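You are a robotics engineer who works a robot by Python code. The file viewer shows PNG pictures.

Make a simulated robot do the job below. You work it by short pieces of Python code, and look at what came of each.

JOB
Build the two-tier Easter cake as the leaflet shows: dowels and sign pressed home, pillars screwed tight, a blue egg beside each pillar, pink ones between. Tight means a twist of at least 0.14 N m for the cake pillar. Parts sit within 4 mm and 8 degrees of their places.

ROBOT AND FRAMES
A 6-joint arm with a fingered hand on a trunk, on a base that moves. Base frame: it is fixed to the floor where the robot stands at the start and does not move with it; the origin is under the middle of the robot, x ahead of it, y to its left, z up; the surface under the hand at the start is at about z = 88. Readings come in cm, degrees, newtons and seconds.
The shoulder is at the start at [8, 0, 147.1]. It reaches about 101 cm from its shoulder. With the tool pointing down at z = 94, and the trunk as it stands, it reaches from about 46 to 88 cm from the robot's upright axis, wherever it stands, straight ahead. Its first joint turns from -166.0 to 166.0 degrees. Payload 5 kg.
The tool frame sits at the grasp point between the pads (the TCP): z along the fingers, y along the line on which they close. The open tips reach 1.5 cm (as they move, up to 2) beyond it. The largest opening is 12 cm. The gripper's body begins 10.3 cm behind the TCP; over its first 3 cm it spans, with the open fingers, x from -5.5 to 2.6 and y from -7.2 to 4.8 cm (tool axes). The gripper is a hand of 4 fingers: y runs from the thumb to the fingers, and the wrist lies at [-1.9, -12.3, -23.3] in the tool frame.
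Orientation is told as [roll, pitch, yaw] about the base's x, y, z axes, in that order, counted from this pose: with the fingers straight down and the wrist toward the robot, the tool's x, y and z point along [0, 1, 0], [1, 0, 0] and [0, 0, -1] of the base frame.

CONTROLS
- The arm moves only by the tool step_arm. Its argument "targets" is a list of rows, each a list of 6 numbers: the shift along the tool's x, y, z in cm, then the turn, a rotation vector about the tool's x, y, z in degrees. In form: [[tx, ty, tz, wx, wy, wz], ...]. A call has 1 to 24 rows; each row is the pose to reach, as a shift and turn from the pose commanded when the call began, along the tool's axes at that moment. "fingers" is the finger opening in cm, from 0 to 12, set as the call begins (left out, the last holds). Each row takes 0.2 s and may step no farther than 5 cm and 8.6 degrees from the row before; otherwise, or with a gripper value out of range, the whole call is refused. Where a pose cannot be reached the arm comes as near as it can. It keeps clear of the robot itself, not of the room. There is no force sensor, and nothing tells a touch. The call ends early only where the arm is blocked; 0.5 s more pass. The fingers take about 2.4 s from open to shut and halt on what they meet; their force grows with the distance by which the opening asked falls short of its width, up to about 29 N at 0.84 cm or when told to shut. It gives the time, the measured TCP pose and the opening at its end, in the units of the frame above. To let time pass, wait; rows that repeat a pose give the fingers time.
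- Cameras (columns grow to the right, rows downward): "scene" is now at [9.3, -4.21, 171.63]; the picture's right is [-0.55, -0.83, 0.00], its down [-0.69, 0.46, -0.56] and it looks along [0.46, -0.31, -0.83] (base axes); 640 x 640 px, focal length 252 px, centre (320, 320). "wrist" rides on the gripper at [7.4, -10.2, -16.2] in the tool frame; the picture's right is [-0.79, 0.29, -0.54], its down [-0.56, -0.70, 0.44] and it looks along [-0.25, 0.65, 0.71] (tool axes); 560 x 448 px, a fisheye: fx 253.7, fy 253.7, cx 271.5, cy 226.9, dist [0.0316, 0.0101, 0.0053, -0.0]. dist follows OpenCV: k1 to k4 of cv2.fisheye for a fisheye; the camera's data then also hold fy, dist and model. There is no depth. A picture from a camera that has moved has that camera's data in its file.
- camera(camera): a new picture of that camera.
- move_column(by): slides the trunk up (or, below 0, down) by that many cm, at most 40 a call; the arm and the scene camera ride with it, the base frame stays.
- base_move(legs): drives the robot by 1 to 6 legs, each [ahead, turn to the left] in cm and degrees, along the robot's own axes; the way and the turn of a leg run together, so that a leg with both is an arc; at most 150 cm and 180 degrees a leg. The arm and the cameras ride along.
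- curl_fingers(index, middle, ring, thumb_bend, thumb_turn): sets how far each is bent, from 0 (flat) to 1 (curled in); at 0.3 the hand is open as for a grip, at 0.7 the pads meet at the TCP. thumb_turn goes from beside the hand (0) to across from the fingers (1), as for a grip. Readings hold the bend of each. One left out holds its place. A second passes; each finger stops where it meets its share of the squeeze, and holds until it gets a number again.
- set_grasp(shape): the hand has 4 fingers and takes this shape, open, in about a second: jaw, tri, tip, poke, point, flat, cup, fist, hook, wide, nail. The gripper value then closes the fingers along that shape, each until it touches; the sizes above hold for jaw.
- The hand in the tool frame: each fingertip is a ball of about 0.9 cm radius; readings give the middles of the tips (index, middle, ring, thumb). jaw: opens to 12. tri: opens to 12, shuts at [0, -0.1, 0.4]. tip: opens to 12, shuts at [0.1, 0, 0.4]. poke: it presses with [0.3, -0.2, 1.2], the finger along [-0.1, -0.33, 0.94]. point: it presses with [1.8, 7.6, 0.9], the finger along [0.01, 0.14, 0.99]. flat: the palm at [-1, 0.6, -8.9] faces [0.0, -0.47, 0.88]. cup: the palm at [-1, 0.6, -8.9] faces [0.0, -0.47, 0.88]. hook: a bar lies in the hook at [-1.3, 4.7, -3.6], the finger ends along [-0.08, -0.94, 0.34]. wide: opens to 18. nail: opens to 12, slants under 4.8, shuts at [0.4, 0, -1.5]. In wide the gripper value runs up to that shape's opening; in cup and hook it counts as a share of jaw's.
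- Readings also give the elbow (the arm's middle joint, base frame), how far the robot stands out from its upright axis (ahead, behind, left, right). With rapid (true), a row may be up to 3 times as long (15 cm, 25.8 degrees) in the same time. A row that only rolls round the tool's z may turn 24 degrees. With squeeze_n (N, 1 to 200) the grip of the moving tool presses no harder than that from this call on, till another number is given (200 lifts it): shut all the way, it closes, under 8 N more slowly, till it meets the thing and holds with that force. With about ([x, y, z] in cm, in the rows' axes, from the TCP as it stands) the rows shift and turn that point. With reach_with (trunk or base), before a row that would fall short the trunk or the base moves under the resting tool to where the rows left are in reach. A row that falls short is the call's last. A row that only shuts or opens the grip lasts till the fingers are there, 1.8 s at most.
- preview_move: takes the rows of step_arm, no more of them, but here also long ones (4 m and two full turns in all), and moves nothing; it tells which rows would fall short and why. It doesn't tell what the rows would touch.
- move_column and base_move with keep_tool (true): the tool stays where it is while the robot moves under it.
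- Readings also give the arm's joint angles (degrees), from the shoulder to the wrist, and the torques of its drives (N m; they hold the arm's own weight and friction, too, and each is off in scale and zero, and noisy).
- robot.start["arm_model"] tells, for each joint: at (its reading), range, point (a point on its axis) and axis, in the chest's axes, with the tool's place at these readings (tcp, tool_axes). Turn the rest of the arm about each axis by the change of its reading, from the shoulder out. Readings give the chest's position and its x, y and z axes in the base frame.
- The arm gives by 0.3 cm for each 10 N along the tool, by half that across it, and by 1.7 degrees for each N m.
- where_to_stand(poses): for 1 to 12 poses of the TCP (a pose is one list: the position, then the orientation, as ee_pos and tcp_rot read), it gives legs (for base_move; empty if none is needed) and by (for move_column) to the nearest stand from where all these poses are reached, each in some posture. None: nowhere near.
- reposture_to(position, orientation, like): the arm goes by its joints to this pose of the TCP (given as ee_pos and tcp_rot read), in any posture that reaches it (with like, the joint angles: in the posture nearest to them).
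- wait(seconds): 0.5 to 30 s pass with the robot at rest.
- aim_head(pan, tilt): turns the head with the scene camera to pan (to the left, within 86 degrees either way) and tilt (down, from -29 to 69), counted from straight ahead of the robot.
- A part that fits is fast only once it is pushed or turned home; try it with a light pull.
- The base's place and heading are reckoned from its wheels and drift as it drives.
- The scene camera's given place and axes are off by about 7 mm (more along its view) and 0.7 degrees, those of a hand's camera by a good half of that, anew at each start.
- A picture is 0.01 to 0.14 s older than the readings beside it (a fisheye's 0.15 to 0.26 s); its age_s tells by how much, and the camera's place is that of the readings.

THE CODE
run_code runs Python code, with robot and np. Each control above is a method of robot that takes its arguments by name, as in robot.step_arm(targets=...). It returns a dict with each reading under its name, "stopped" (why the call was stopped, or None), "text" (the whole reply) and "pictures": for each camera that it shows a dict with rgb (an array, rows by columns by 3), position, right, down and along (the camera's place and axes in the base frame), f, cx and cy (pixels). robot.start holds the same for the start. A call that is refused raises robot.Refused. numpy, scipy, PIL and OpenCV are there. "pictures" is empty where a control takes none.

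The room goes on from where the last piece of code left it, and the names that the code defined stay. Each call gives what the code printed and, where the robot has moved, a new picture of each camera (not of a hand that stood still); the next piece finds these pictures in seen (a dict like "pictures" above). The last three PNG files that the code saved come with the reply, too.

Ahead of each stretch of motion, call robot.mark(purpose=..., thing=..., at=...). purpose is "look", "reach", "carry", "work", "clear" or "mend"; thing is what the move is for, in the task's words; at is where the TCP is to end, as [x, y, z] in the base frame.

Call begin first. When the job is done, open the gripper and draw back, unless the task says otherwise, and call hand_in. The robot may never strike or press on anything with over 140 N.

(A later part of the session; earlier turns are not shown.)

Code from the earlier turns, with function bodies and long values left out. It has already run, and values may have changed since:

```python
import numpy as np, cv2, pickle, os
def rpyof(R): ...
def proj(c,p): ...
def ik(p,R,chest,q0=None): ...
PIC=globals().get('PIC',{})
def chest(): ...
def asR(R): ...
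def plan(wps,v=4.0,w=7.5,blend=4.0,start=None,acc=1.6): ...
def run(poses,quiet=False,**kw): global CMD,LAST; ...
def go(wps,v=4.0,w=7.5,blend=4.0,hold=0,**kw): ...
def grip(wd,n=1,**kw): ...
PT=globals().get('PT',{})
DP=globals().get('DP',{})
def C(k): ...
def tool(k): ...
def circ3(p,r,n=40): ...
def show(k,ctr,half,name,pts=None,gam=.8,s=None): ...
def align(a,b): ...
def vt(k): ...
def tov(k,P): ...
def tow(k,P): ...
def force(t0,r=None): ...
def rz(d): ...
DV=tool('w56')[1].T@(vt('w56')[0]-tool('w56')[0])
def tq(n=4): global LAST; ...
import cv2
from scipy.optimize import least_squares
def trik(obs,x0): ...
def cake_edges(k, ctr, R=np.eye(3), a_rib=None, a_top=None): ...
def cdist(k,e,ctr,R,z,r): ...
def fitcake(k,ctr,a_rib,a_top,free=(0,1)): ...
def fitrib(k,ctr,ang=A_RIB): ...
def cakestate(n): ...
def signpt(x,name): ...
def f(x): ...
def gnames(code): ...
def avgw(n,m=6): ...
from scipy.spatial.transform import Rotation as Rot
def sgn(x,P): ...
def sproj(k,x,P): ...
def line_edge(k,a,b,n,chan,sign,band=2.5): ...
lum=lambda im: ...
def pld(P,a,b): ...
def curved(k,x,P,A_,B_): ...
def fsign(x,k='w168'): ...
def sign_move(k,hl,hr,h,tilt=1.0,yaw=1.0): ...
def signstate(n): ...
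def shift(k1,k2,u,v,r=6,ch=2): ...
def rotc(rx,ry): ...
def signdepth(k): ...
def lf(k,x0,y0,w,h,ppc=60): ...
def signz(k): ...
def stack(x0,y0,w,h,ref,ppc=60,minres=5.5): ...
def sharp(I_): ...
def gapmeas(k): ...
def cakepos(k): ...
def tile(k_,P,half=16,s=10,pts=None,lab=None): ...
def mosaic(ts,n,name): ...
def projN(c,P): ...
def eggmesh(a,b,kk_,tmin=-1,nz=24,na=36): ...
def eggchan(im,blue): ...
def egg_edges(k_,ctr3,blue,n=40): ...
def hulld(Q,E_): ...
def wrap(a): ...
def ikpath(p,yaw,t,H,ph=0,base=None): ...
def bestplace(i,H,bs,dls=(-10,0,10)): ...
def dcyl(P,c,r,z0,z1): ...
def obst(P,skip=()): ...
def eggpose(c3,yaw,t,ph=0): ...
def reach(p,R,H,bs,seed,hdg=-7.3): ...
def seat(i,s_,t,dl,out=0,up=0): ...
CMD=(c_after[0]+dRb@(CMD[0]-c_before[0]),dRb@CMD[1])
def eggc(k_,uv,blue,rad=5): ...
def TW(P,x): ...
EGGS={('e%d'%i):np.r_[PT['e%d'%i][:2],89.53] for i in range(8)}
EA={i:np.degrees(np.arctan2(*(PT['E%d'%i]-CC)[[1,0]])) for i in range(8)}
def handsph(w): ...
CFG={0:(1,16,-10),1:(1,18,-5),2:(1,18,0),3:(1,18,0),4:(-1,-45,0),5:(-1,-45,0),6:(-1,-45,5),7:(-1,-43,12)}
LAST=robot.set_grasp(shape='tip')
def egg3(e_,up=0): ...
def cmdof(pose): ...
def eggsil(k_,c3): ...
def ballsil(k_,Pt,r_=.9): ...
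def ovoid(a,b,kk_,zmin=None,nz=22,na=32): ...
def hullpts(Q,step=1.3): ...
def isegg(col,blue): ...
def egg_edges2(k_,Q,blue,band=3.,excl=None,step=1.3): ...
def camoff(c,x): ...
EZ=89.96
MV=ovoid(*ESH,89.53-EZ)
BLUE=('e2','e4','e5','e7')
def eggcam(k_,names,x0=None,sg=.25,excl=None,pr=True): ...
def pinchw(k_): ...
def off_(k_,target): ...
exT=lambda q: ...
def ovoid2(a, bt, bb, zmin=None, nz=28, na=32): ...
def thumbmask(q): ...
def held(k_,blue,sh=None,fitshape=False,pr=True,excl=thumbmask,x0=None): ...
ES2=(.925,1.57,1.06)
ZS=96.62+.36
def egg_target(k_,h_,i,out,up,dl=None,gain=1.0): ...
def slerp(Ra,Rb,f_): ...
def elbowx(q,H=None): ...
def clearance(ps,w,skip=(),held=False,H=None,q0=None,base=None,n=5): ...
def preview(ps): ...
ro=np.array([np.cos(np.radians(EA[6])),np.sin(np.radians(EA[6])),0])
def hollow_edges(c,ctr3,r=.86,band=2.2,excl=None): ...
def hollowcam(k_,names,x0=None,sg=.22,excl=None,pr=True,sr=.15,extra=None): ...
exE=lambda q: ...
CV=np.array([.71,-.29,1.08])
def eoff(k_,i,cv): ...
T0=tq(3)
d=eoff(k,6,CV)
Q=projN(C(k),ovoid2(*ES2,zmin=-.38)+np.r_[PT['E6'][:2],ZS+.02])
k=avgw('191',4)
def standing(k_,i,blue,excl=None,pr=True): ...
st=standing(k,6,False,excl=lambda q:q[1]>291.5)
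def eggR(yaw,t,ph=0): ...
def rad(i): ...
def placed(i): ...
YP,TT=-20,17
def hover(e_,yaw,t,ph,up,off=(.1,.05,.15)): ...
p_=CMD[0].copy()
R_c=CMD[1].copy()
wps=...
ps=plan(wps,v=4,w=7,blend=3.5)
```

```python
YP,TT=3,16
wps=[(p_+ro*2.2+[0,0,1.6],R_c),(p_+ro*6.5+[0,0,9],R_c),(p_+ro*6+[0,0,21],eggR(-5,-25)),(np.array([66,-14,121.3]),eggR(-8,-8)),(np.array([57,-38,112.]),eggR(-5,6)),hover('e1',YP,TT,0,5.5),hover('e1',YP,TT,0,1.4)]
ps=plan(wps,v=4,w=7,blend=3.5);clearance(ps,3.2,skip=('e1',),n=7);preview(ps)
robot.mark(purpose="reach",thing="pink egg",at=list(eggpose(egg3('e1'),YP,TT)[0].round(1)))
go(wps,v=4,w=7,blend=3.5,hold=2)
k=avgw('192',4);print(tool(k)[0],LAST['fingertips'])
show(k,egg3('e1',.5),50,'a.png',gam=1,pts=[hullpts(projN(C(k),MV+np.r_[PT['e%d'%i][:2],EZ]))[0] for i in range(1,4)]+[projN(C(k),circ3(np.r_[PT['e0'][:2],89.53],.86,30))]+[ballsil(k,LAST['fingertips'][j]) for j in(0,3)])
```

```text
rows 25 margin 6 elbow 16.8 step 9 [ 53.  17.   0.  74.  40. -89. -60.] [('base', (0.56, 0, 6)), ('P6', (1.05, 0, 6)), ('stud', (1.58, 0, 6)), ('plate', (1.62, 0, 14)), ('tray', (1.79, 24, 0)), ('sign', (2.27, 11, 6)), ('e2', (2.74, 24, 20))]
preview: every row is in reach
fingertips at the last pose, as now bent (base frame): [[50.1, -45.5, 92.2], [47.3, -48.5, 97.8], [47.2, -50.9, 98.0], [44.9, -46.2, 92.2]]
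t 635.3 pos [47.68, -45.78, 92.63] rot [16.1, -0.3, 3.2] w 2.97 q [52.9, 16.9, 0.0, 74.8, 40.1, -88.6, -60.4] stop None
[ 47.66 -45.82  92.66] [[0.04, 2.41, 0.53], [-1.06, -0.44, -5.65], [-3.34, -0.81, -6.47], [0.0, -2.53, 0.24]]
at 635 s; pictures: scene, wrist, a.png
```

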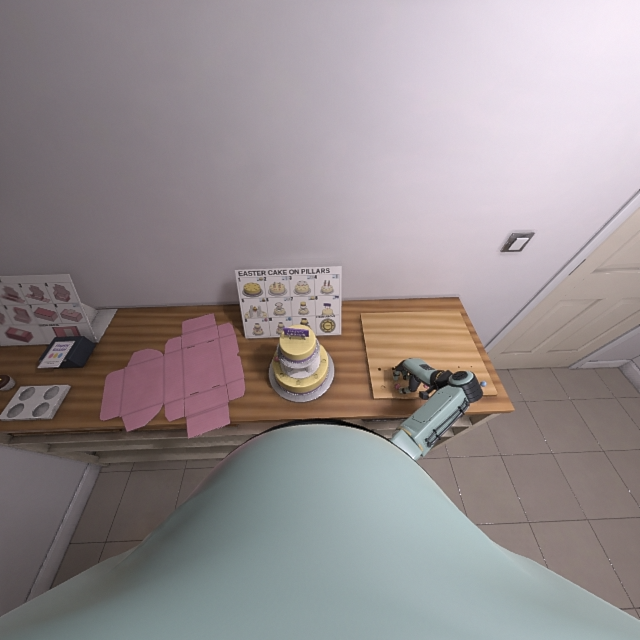

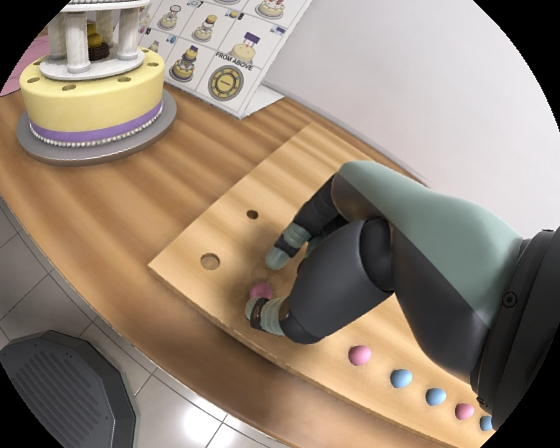

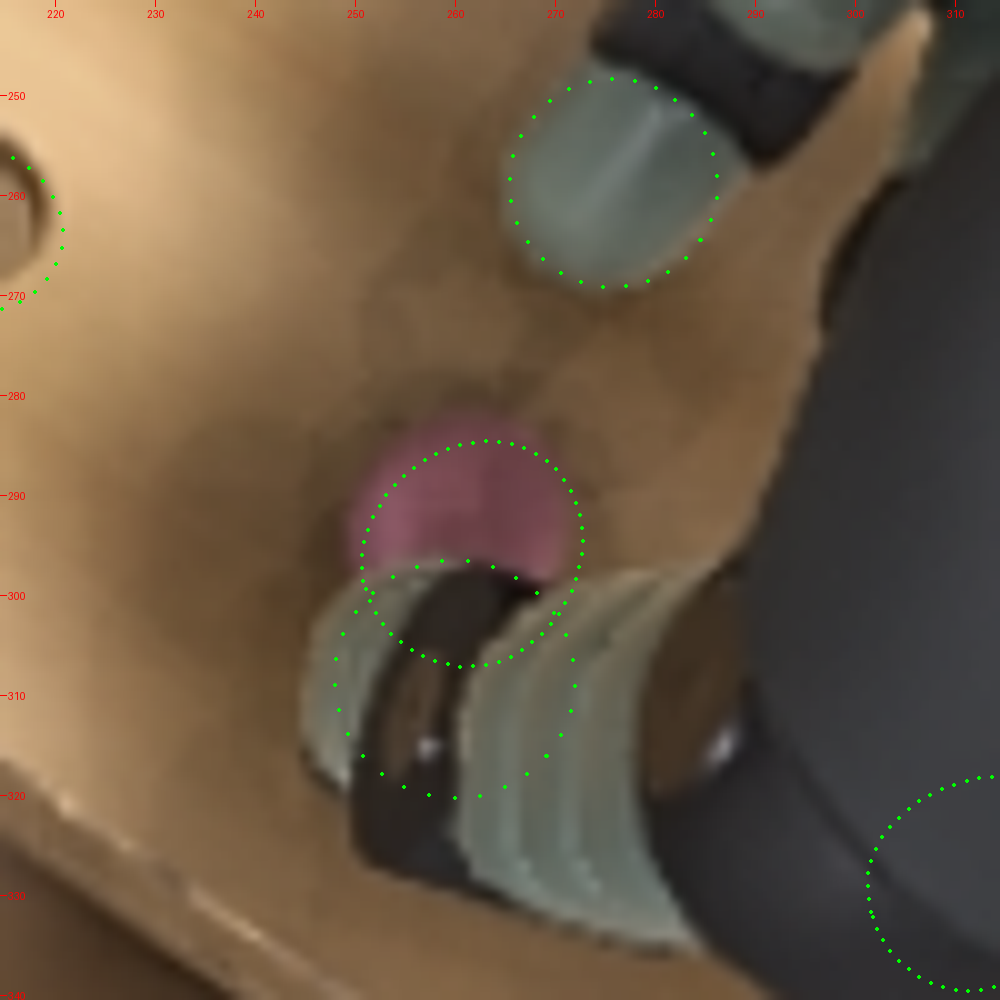

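```python
MV=ovoid2(*ES2,zmin=-.35);EZ=89.88
def eggcam(k_,names,socks=(),x0=None,sg=.25,excl=None,pr=True):
    DP.pop(k_,None);c=C(k_);x=np.zeros(6) if x0 is None else np.array(x0,float)
    for it,band in enumerate((4,2.5,2)):
        EE=[egg_edges2(k_,projN(camoff(c,x),MV+np.r_[PT[n_][:2],EZ]),n_ in BLUE,band=band,excl=excl) for n_ in names]
        ES=[hollow_edges(camoff(c,x),np.r_[PT[n_][:2],89.53],band=band,excl=excl) for n_ in socks]
        f_=lambda x:np.concatenate([hulld(projN(camoff(c,x),MV+np.r_[PT[n_][:2],EZ]),E_)/.5 for n_,E_ in zip(names,EE) if len(E_)>3]+[hulld(projN(camoff(c,x),circ3(np.r_[PT[n_][:2],89.53],.85,48)),E_)/.6 for n_,E_ in zip(socks,ES) if len(E_)>3]+[x[:3]/sg,x[3:]/.15])
        s=least_squares(f_,x,loss='soft_l1');x=s.x
    DP[k_]=x.copy()
    if pr: print(k_,'dp',x,'n',[len(E_) for E_ in EE+ES],'mad %.2f'%np.median(abs(s.fun)),'sd',np.sqrt(np.diag(np.linalg.inv(s.jac.T@s.jac)))[:3])
    return EE+ES
def tray_show(k_,e_,EE,names,socks=()):
    mosaic([tile(k_,np.r_[PT[n_][:2],90.2 if n_ in names else 89.53],half=17,s=9,pts=[hullpts(projN(C(k_),MV+np.r_[PT[n_][:2],EZ]) if n_ in names else projN(C(k_),circ3(np.r_[PT[n_][:2],89.53],.85,48)))[0],E_],lab=n_) for n_,E_ in zip(list(names)+list(socks),EE)],3,'b.png')
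exT=lambda q:(243<q[0]<330 and 294.5<q[1]<340)
NMs=['e1','e3','e4','e5','e6'];EE=eggcam(k,NMs,['e0'],excl=exT);d=off_(k,egg3('e1'));tray_show(k,'e1',EE,NMs,['e0'])
```

```text
w192 dp [-0.06 -0.19 -0.14 -0.03  0.   -0.2 ] n [29, 45, 43, 37, 38, 56] mad 0.49 sd [0.05 0.03 0.04]
pinch-target [0.23 0.05 1.47] along pinch 0.23 across 0.04 tips [0.04, 2.41, 0.53] [0.0, -2.53, 0.24]
at 635 s; pictures: b.png
```

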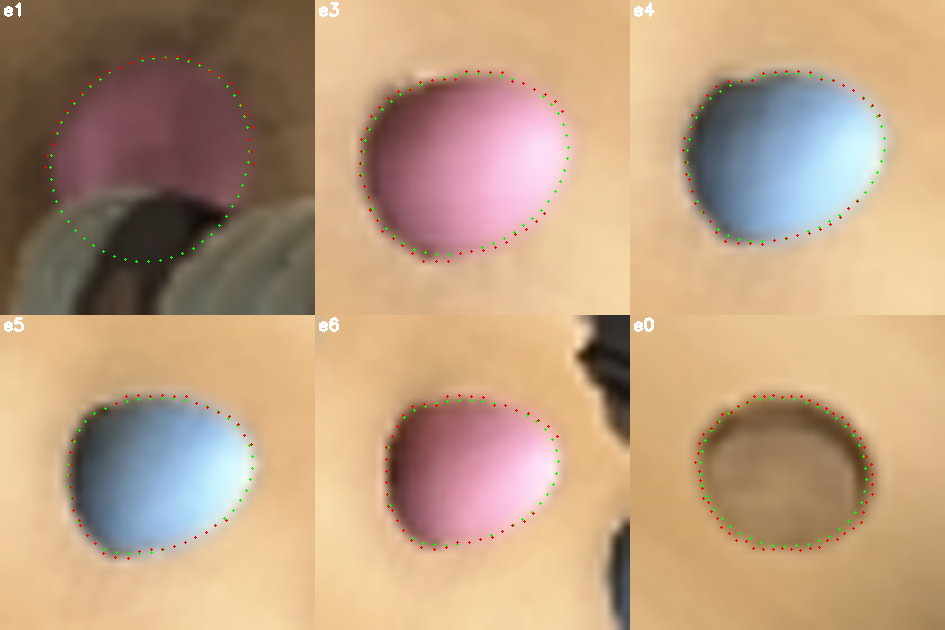

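```python
EV=np.array([.1,-.04,.4]);d=off_(k,egg3('e1'))
go([(CMD[0]-d*[1,1,.4],CMD[1]),(CMD[0]-d+[0,0,.04],CMD[1])],v=.5,blend=.3,hold=2,fingers=2.5)
exT=lambda q:(243<q[0]<330 and 290.5<q[1]<340) or np.hypot(q[0]-275,q[1]-261)<12
k=avgw('193',4);EE=eggcam(k,NMs,['e0'],x0=DP['w192'],excl=exT);d=off_(k,egg3('e1'))
show(k,egg3('e1'),40,'a.png',gam=.8,pts=EE+[ballsil(k,LAST['fingertips'][j]) for j in(0,3)])
```

```text
pinch-target [0.19 0.05 1.53] along pinch 0.19 across 0.04 tips [0.04, 2.41, 0.53] [0.0, -2.53, 0.24]
t 636.9 pos [47.61, -45.98, 91.32] rot [15.9, -0.2, 3.0] w 2.58 q [52.9, 17.4, 0.0, 71.8, 40.0, -86.8, -61.9] stop None
w193 dp [-0.01 -0.2  -0.21 -0.15 -0.02 -0.07] n [35, 52, 49, 49, 42, 59] mad 0.50 sd [0.05 0.03 0.04]
pinch-target [ 0.18 -0.11  0.2 ] along pinch 0.18 across -0.12 tips [0.11, 2.22, 0.51] [0.14, -2.15, 0.34]
at 637 s; pictures: scene, wrist, a.png
```

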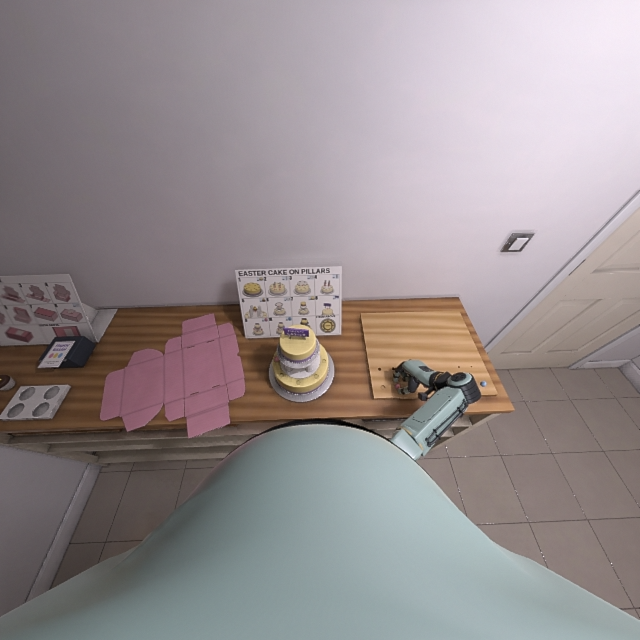

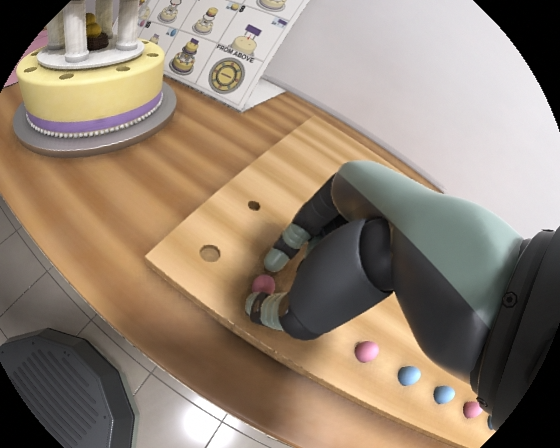

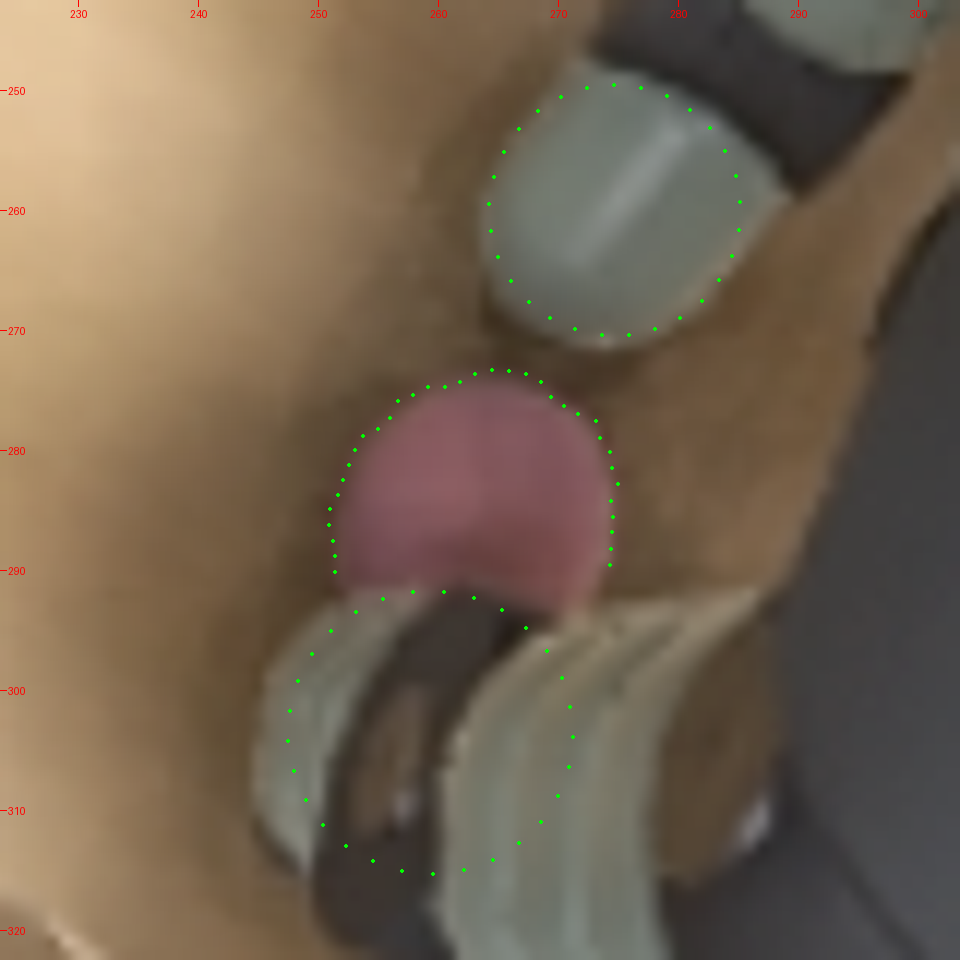

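```python
go([(CMD[0]-d*[1,.8,.9],CMD[1])],v=.2,hold=1)
k=avgw('194',4);EE=eggcam(k,NMs,['e0'],x0=DP['w193'],excl=exT);d=off_(k,egg3('e1'))
show(k,egg3('e1'),40,'a.png',gam=.8,pts=EE+[ballsil(k,LAST['fingertips'][j]) for j in(0,3)])
```

```text
t 638.0 pos [47.33, -46.05, 91.35] rot [15.8, -0.1, 3.0] w 2.58 q [53.1, 17.1, 0.0, 72.2, 39.8, -86.9, -62.1] stop None
w194 dp [-0.06 -0.06 -0.14 -0.09  0.06 -0.1 ] n [38, 49, 42, 39, 43, 58] mad 0.52 sd [0.06 0.03 0.04]
pinch-target [-0.13 -0.01  0.17] along pinch -0.13 across -0.00 tips [0.13, 1.64, 0.42] [0.08, -1.86, 0.19]
at 638 s; pictures: scene, wrist, a.png
```

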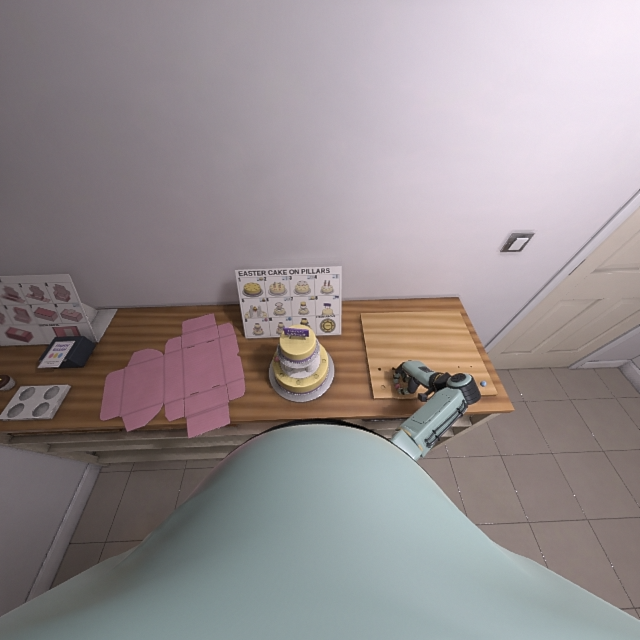

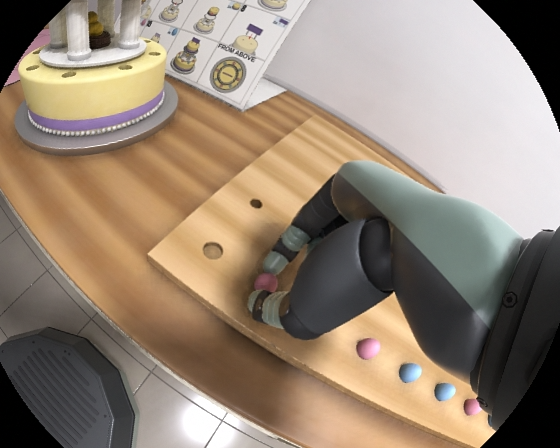

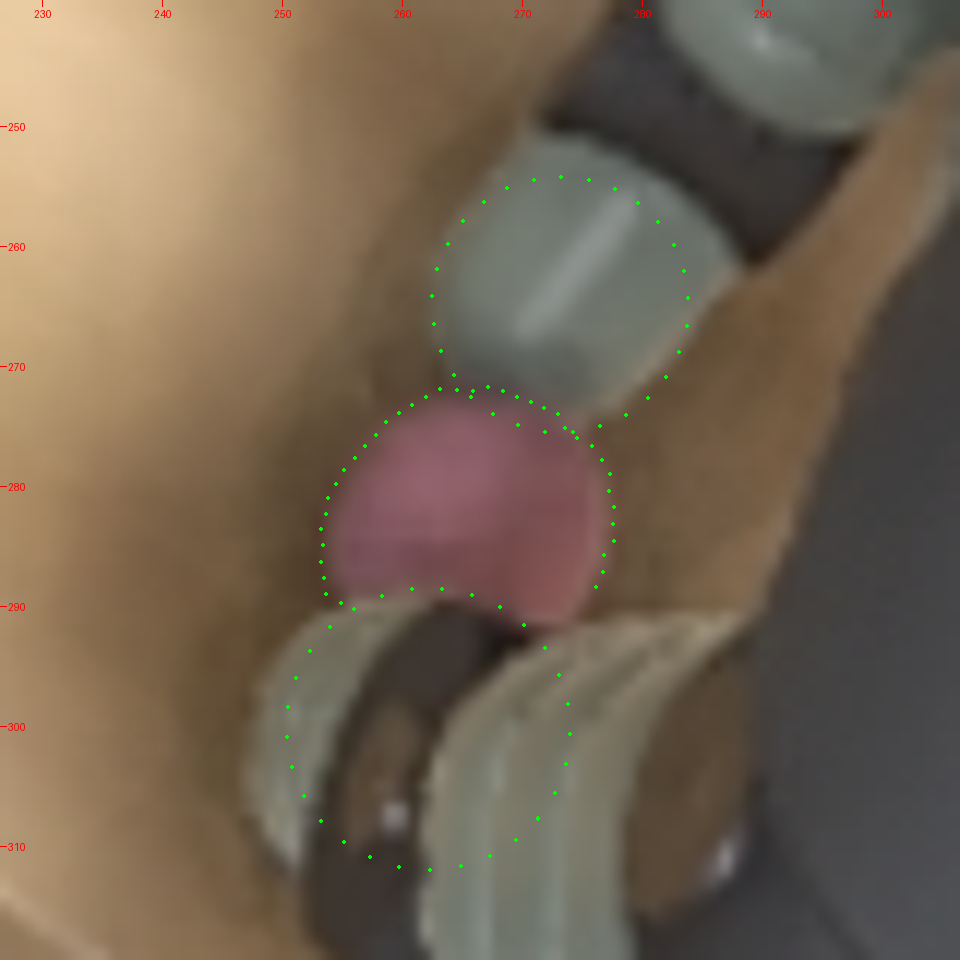

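```python
r_=robot.camera(camera='wrist');print({n_:r_[n_] for n_ in r_ if n_ not in('pictures','text')})
k=avgw('195',4);print(PIC[k]['tips']);EE=eggcam(k,NMs,['e0'],x0=DP['w194'],excl=exT);d=off_(k,egg3('e1'))
show(k,egg3('e1'),40,'a.png',gam=.8,pts=[hullpts(projN(C(k),MV+np.r_[PT['e1'][:2],EZ]))[0]]+[ballsil(k,LAST['fingertips'][j]) for j in(0,3)])
```

```text
{'stopped': None, 'taken': ''}
[[ 0.13  1.64  0.42]
 [-1.11 -0.48 -5.85]
 [-3.29 -0.82 -6.82]
 [ 0.08 -1.86  0.19]]
w195 dp [-0.06 -0.06 -0.15 -0.1   0.06 -0.11] n [37, 50, 42, 38, 42, 58] mad 0.50 sd [0.05 0.03 0.04]
pinch-target [-0.13 -0.01  0.17] along pinch -0.13 across -0.00 tips [0.13, 1.64, 0.42] [0.08, -1.86, 0.19]
at 638 s; pictures: a.png
```

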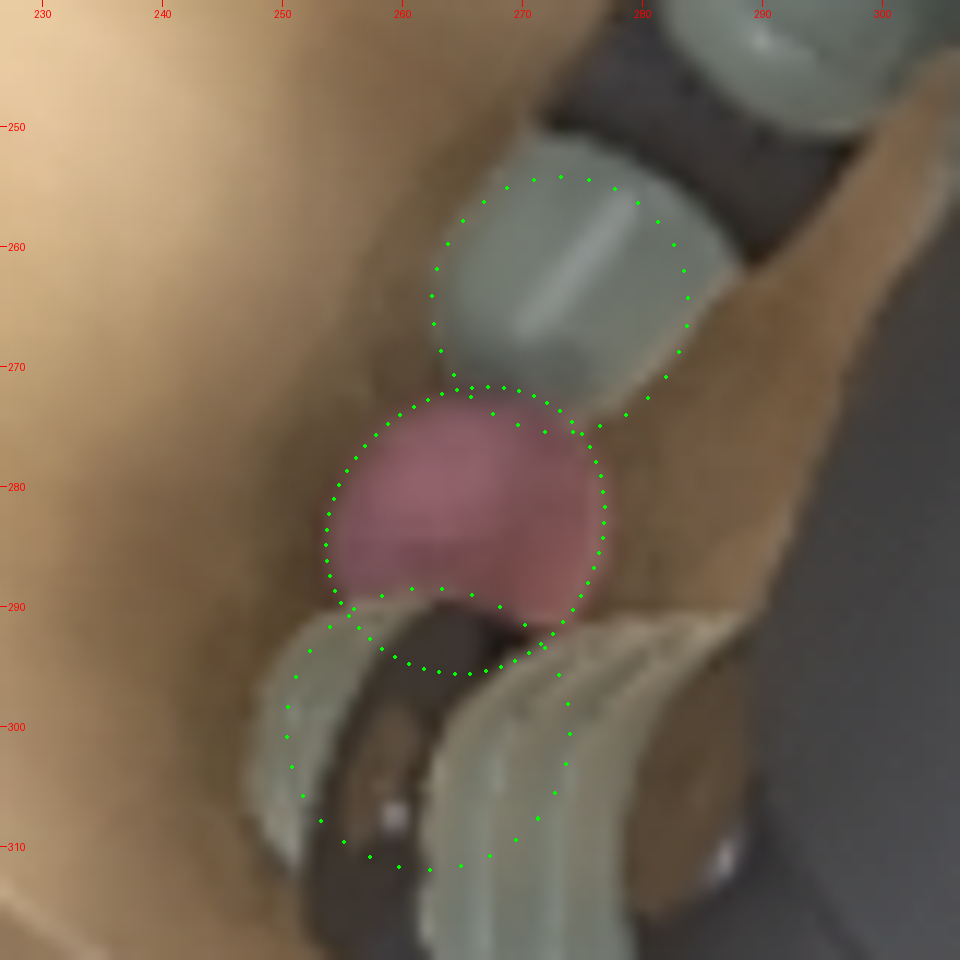

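```python
go([(CMD[0]+[.07,0,-.16],CMD[1])],v=.2,hold=1,fingers=2.9)
k=avgw('196',4);exT=lambda q:(243<q[0]<330 and 290.5<q[1]<340) or np.hypot(q[0]-275,q[1]-261)<11
EE=eggcam(k,NMs,['e0'],x0=DP['w194'],excl=exT);d=off_(k,egg3('e1'))
show(k,egg3('e1'),40,'a.png',gam=.8,pts=[hullpts(projN(C(k),MV+np.r_[PT['e1'][:2],EZ]))[0]]+[ballsil(k,LAST['fingertips'][j]) for j in(0,3)])
```

```text
t 639.2 pos [47.63, -45.99, 91.34] rot [15.8, -0.1, 3.2] w 2.91 q [52.8, 17.3, 0.0, 72.1, 39.9, -86.7, -62.0] stop None
w196 dp [ 0.01 -0.06 -0.21 -0.21  0.   -0.16] n [34, 49, 41, 44, 41, 59] mad 0.51 sd [0.05 0.03 0.04]
pinch-target [0.2  0.   0.19] along pinch 0.20 across -0.01 tips [0.11, 2.41, 0.56] [0.12, -2.16, 0.29]
at 639 s; pictures: scene, wrist, a.png
```

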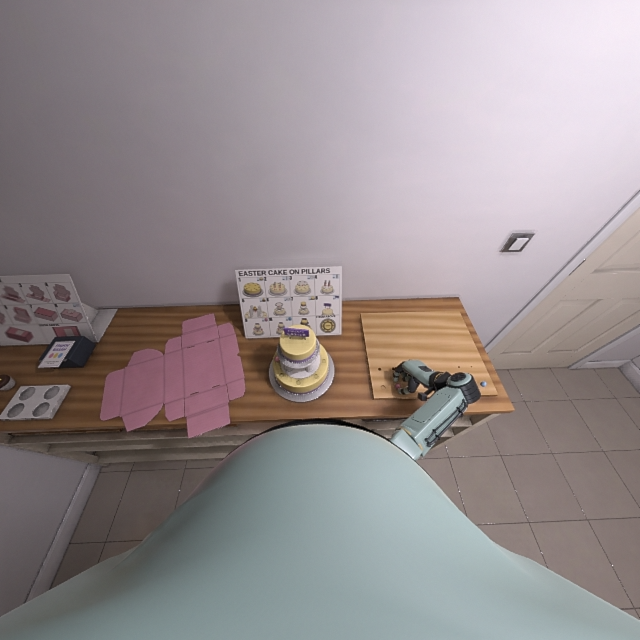

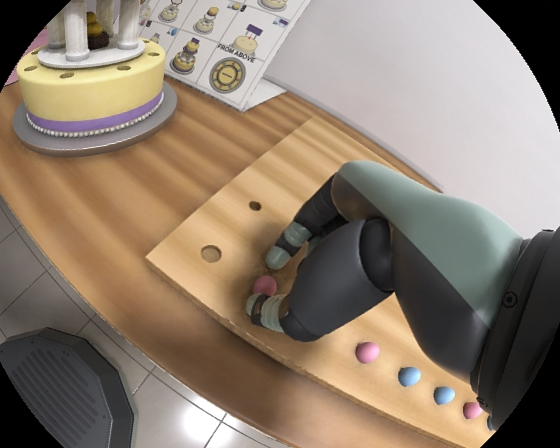

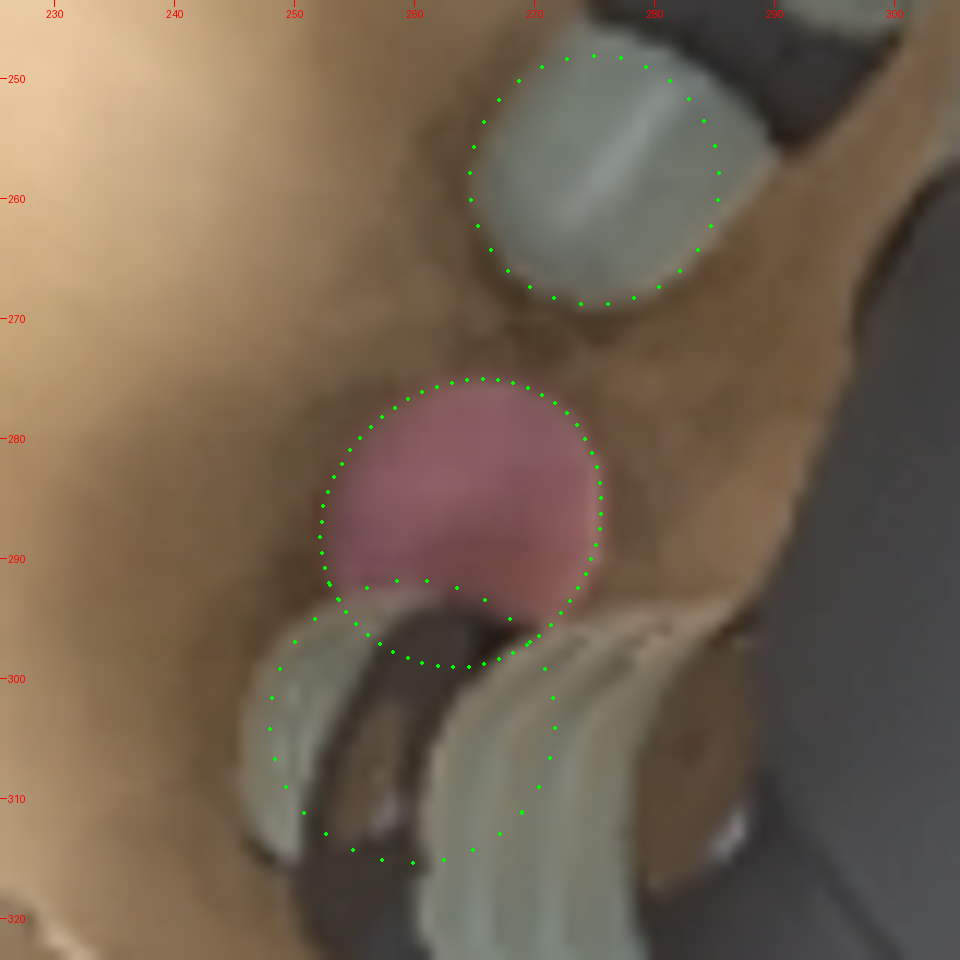

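```python
print(CMD[0],rpyof(CMD[1]),LAST['ee_pos'],LAST['tcp_rot'],LAST['fingertips'],LAST['bend'],LAST['joint torques'])
qc,e_,_=ik(CMD[0],CMD[1],chest(),np.array(LAST['joint angles']));print('cmd q',qc.round(1),'meas',LAST['joint angles'])
print('e2 in tool',tov(k,np.r_[PT['e2'][:2],91.44])+DV,'tray at knuckle',tov(k,np.r_[tow(k,[-3.35,2.3,-2])[:2],89.53])+DV)
ts=[]
for k_ in('s192','s196'):
    acc=np.mean([robot.camera(camera='scene')['pictures']['scene']['rgb'] for _ in range(4)],0).astype(np.uint8) if k_=='s196' else C(k_)['rgb']
    t=cv2.resize(acc[350:410,375:445],None,fx=9,fy=9,interpolation=cv2.INTER_CUBIC)
    for i in range(1,4):
        u,v=proj(C(k_),np.r_[PT['e%d'%i][:2],90.5]);cv2.circle(t,(int((u-375+.5)*9),int((v-350+.5)*9)),2,(0,255,0),-1)
    ts.append(t)
mosaic(ts,2,'a.png')
show(k,tow(k,[-2,2,-2]),55,'b.png',gam=.7,pts=[ballsil(k,[-3.35,2.3,-2.35],1.15),ballsil(k,[-1.15,2.3,-2.35],1.1),hullpts(projN(C(k),MV+np.r_[PT['e2'][:2],EZ]))[0]])
```

```text
[ 47.16 -46.03  90.77] [16.  0.  3.] [47.63, -45.99, 91.34] [15.8, -0.1, 3.2] [[0.11, 2.41, 0.56], [-1.13, -0.36, -5.48], [-3.34, -0.76, -6.53], [0.12, -2.16, 0.29]] [0.59, 0.93, 0.95, 0.61, 1.0] [1.11, 10.23, -1.73, 5.06, -0.93, -0.34, -0.42]
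cmd q [ 53.4  17.2   0.   71.1  39.8 -86.3 -62.8] meas [52.8, 17.3, 0.0, 72.1, 39.9, -86.7, -62.0]
e2 in tool [-4.84 -1.33 -1.6 ] tray at knuckle [-4.09  2.48  0.59]
at 639 s; pictures: a.png, b.png
```

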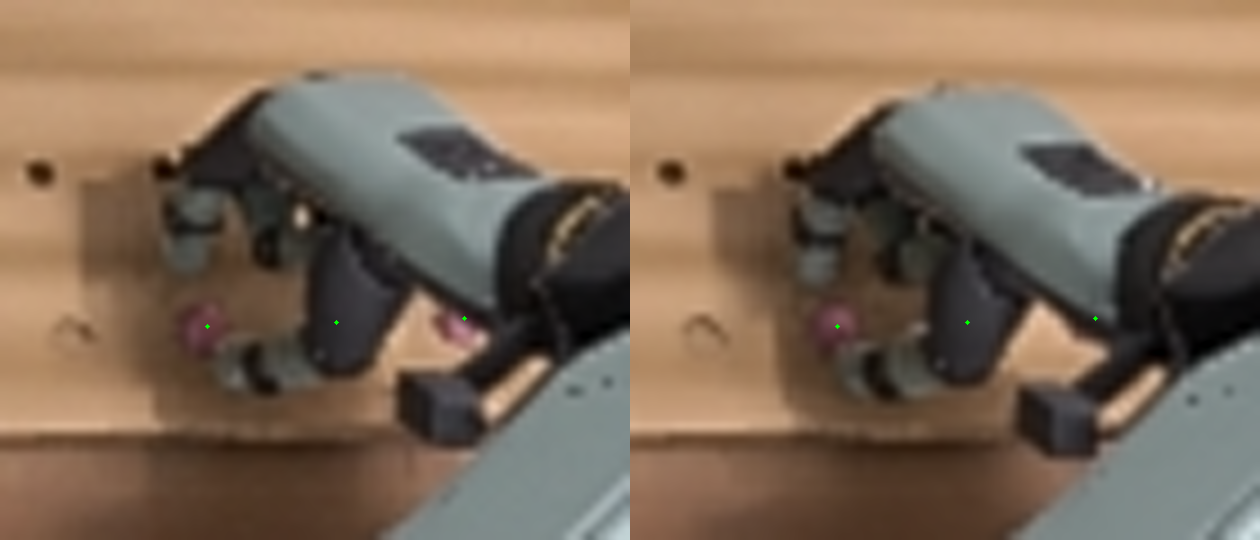

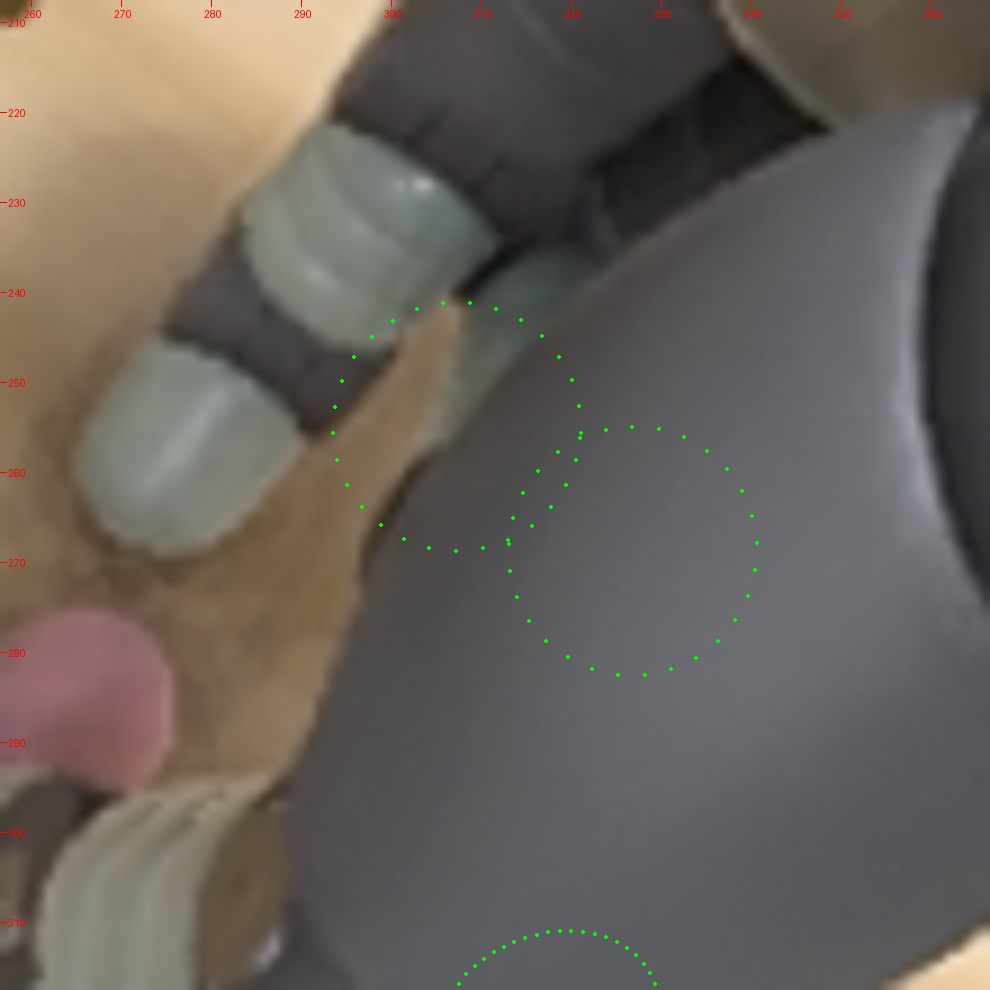

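```python
T1=np.array(LAST['joint torques'])
go([(CMD[0]+[.1,.03,.62],CMD[1])],v=.3,hold=2)
HG=1.33
k=avgw('197',4);EE=eggcam(k,NMs,['e0'],x0=DP['w194'],excl=exT);d=off_(k,egg3('e1'));print('force released',force(T1),CMD[0]-LAST['ee_pos'])
show(k,egg3('e1'),40,'a.png',gam=.8,pts=[hullpts(projN(C(k),MV+np.r_[PT['e1'][:2],EZ]))[0]]+[ballsil(k,LAST['fingertips'][j]) for j in(0,3)])
```

```text
t 640.6 pos [47.39, -45.72, 91.39] rot [16.1, -0.3, 3.2] w 3.05 q [53.0, 16.8, 0.0, 72.8, 40.1, -87.1, -61.8] stop None
w197 dp [-0.05 -0.04 -0.15 -0.28  0.   -0.18] n [34, 46, 38, 39, 41, 58] mad 0.50 sd [0.05 0.03 0.04]
pinch-target [0.03 0.19 0.02] along pinch 0.04 across 0.19 tips [0.13, 2.37, 0.49] [0.02, -2.5, 0.18]
force released [-4.3  -0.05 -9.36] [-0.13 -0.28 -0.  ]
at 641 s; pictures: scene, wrist, a.png
```

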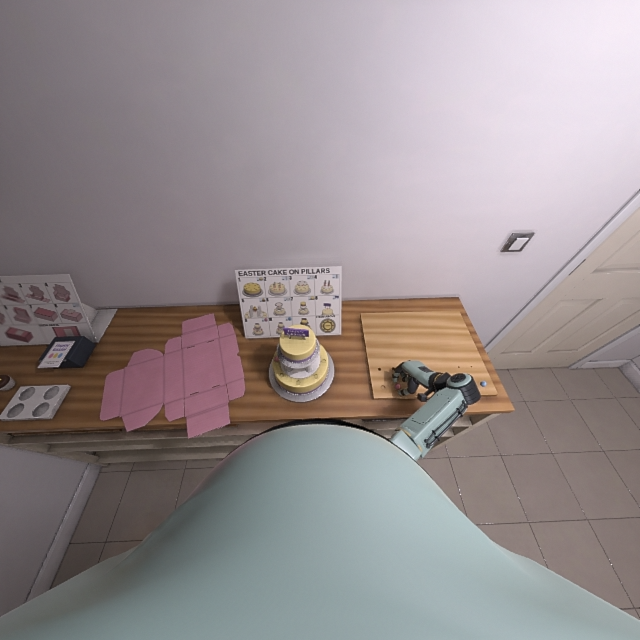

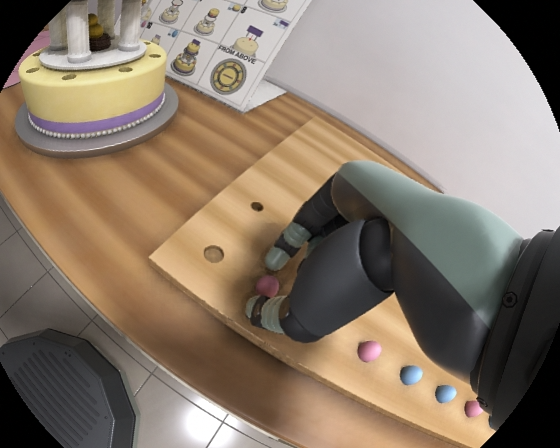

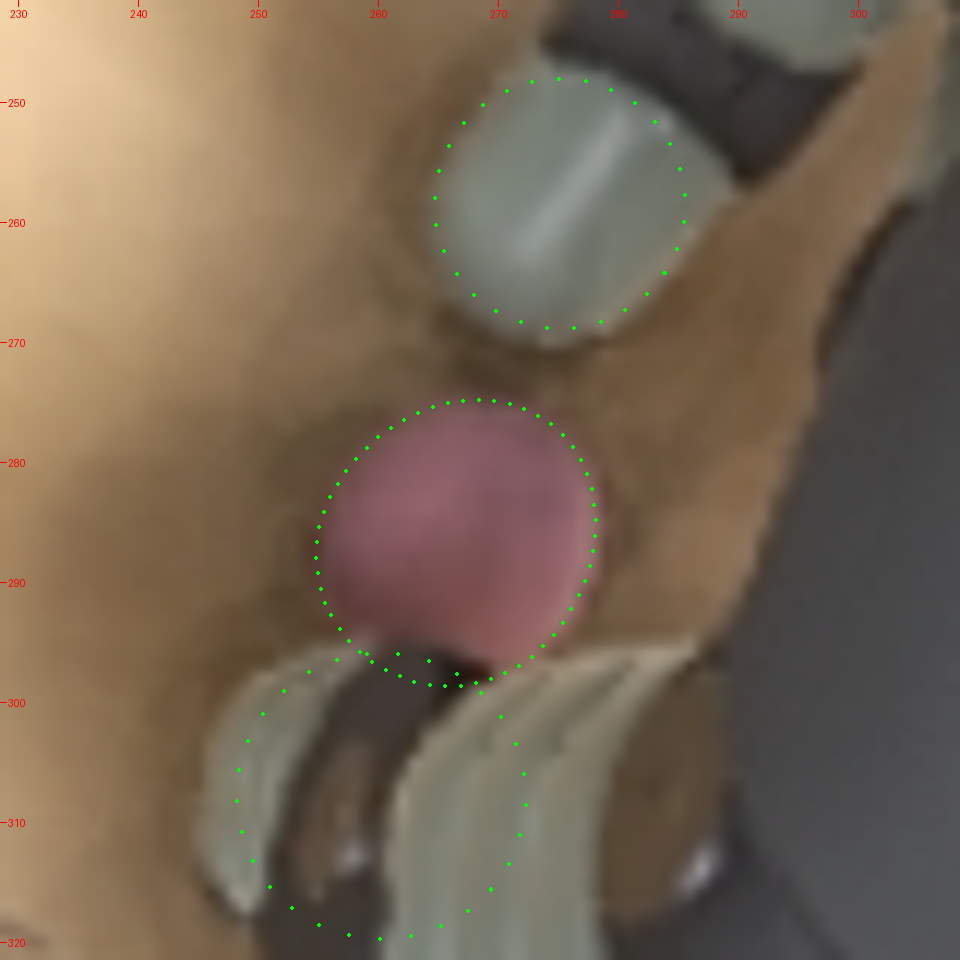

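```python
go([(CMD[0]+[-.02,-.19,0],CMD[1])],v=.2,hold=0)
k=avgw('198',3);EE=eggcam(k,NMs,['e0'],x0=DP['w197'],excl=exT);d=off_(k,egg3('e1'))
if np.abs(d[:2]).max()<.11:
    grip(0,2,squeeze_n=5);k0=k
    k=avgw('199',4);EE=eggcam(k,NMs[1:],['e0'],x0=DP[k0],excl=exT);d=off_(k,egg3('e1'))
show(k,egg3('e1'),40,'a.png',gam=.8,pts=[hullpts(projN(C(k),MV+np.r_[PT['e1'][:2],EZ]))[0]]+[ballsil(k,LAST['fingertips'][j]) for j in(0,3)])
```

```text
t 641.2 pos [47.42, -46.01, 91.41] rot [16.1, -0.3, 3.2] w 3.12 q [53.1, 17.1, 0.0, 72.4, 40.1, -87.1, -62.0] stop None
w198 dp [-0.02 -0.01 -0.18 -0.2   0.   -0.22] n [37, 46, 39, 41, 42, 58] mad 0.51 sd [0.05 0.03 0.04]
pinch-target [-0.01  0.03  0.02] along pinch -0.01 across 0.03 tips [0.13, 2.37, 0.49] [-0.01, -2.61, 0.35]
t 643.1 pos [47.43, -46.02, 91.43] rot [16.1, -0.3, 3.2] w 1.14 q [53.1, 17.1, 0.0, 72.4, 40.1, -87.1, -62.0] stop None
w199 dp [ 0.03 -0.02 -0.16 -0.19  0.06 -0.29] n [52, 49, 48, 45, 58] mad 0.50 sd [0.06 0.03 0.04]
pinch-target [ 0.02 -0.    0.04] along pinch 0.02 across -0.00 tips [0.18, 1.54, 0.56] [0.01, -1.51, 0.45]
at 643 s; pictures: scene, wrist, a.png
```

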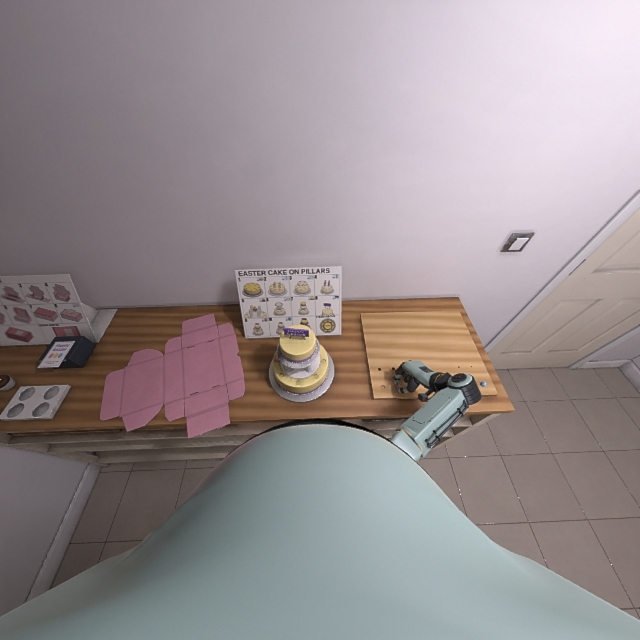

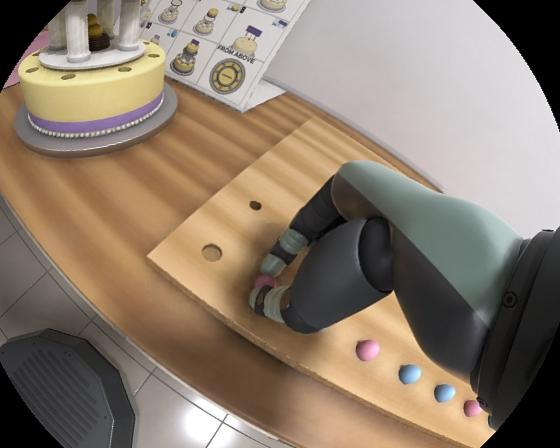

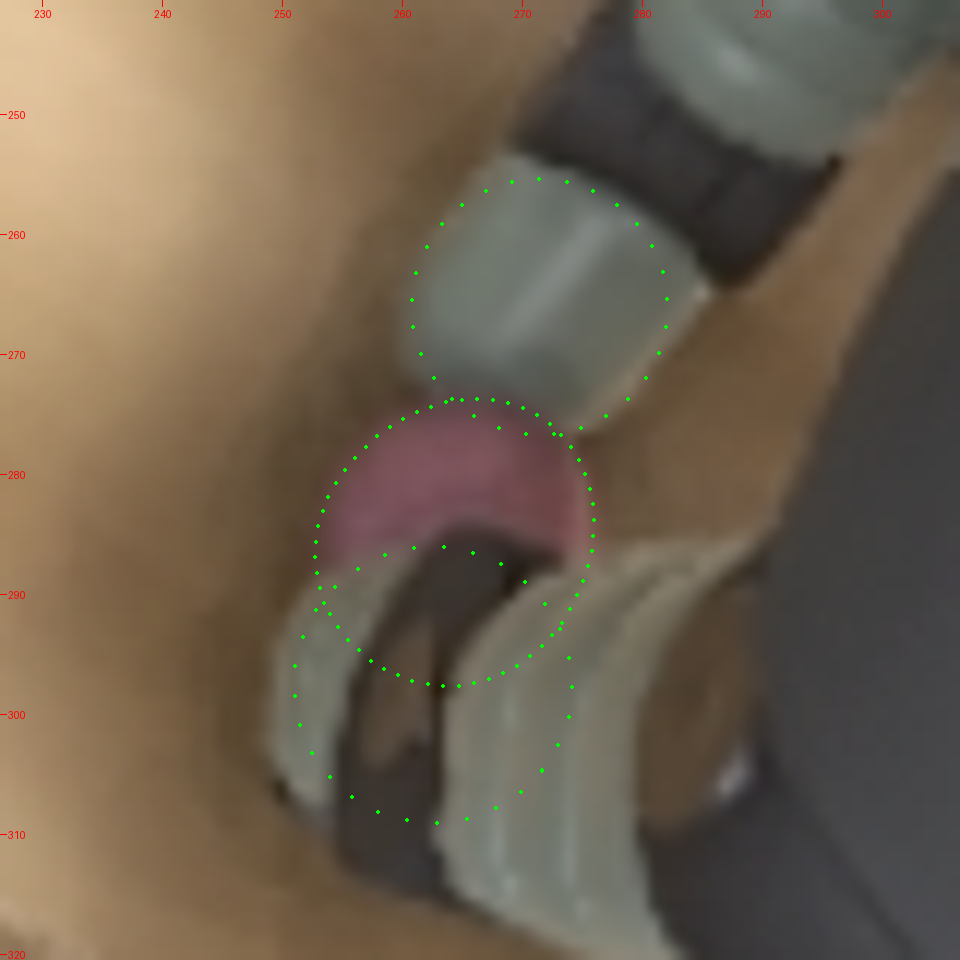

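```python
def inhand(k_,e_):
    c_=np.r_[PT[e_][:2],EZ];return dict(c=c_,ax=np.array([0,0,1.]),cv=tov(k_,c_),av=vt(k_)[1].T@[0,0,1.])
h_=inhand('w199','e1');k='w199';CV=h_['cv'];print(CV,'cmd-tool',CMD[0]-tool(k)[0]);EGGS.pop('e1',None)
def tang(i): r_=rad(i);return np.array([-r_[1],r_[0],0])
pe,Re=egg_target(k,h_,0,.9,2.0);print(pe,rpyof(Re))
p_=CMD[0].copy();R_c=CMD[1].copy()
wps=[(p_+[0,0,3.2],R_c),(np.array([60,-33,101.]),slerp(R_c,Re,.5)),(pe+rad(0)*1.2-tang(0)*6+[0,0,1.5],slerp(R_c,Re,.92)),(pe+rad(0)*.5+[0,0,.9],Re),(pe,Re)]
ps=plan(wps,v=3.6,w=6.5,blend=2.2,acc=1.2);clearance(ps,1.4,held=True,n=7);preview(ps);print([tuple(float(v) for v in (p-p_).round(1)) for p,R in ps[:4]])
```

```text
[-0.15 -0.25  1.38] cmd-tool [-0.18 -0.07  0.13]
[ 70.78 -13.65 100.49] [16.    0.   67.35]
rows 16 margin 13 elbow 17.3 step 7 [  6.  40.   0.  49.  39. -98. -75.] [('tray', (0.65, 0, 40)), ('base', (1.64, 15, 40)), ('plate', (1.71, 15, 8)), ('stud', (1.73, 15, 40)), ('e2', (2.44, 0, 20)), ('top', (3.15, 15, 8)), ('pill', (3.54, 15, 7))]
preview: every row is in reach
fingertips at the last pose, as now bent (base frame): [[71.1, -11.9, 100.3], [73.3, -14.9, 106.6], [75.3, -16.1, 106.8], [70.2, -14.7, 100.3]]
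[(0.0, 0.0, 1.0), (0.3, 0.3, 3.0), (2.2, 2.3, 4.3), (4.4, 4.6, 5.4)]
at 643 s; pictures: scene, wrist
```

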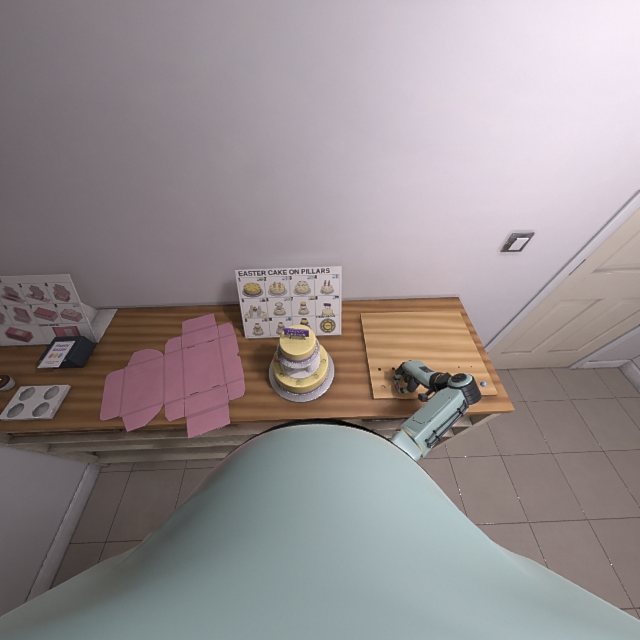

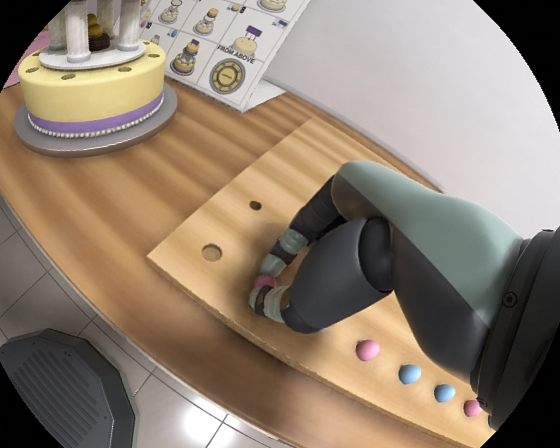

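```python
def carry_rows(wps,v=3.6,w=6.5):
    p_,R_c=CMD[0].copy(),CMD[1].copy();up=[(p_+[0,0,z],R_c) for z in(.4,1.2)]
    ps=plan([(p_+[0,0,4.2],R_c)]+wps,v=v,w=w,blend=2.2,acc=1.3,start=up[-1]);return up+ps+[ps[-1]]*2
ps=carry_rows(wps[1:]);clearance(ps[2:],1.4,held=True,n=5)
robot.mark(purpose="carry",thing="pink egg",at=list(seat(0,*CFG[0])[0].round(1)))
run(ps)
k=avgw('200',4);print(LAST['gripper_width'],LAST['fingertips'])
def ideal(k_,cv,av,vis=None):
    ax=vt(k_)[1]@av;return hullpts(projN(C(k_),tow(k_,cv)+ovoid2(*ES2)@align(np.array([0,0,1.]),ax).T))[0]
show(k,PT['E0']+[0,-1,1],80,'a.png',gam=.8,pts=[ideal(k,CV,h_['av'])]+[projN(C(k),circ3(PT['E%d'%i],.86,30)) for i in(0,1,2,7)])
```

```text
rows 17 margin 13 elbow 17.3 step 7 [  6.  40.   0.  49.  39. -98. -75.] [('base', (1.64, 14, 40)), ('plate', (1.71, 16, 8)), ('stud', (1.73, 16, 40)), ('tray', (1.97, 0, 40)), ('top', (3.15, 14, 8))]
t 647.1 pos [70.94, -13.75, 100.92] rot [15.8, -0.2, 67.6] w 1.29 q [6.1, 40.5, 0.0, 49.5, 39.1, -98.4, -75.2] stop None
1.29 [[0.23, 1.4, 0.44], [-1.16, -0.39, -6.7], [-3.27, -0.57, -7.56], [0.05, -1.59, 0.3]]
at 647 s; pictures: scene, wrist, a.png
```

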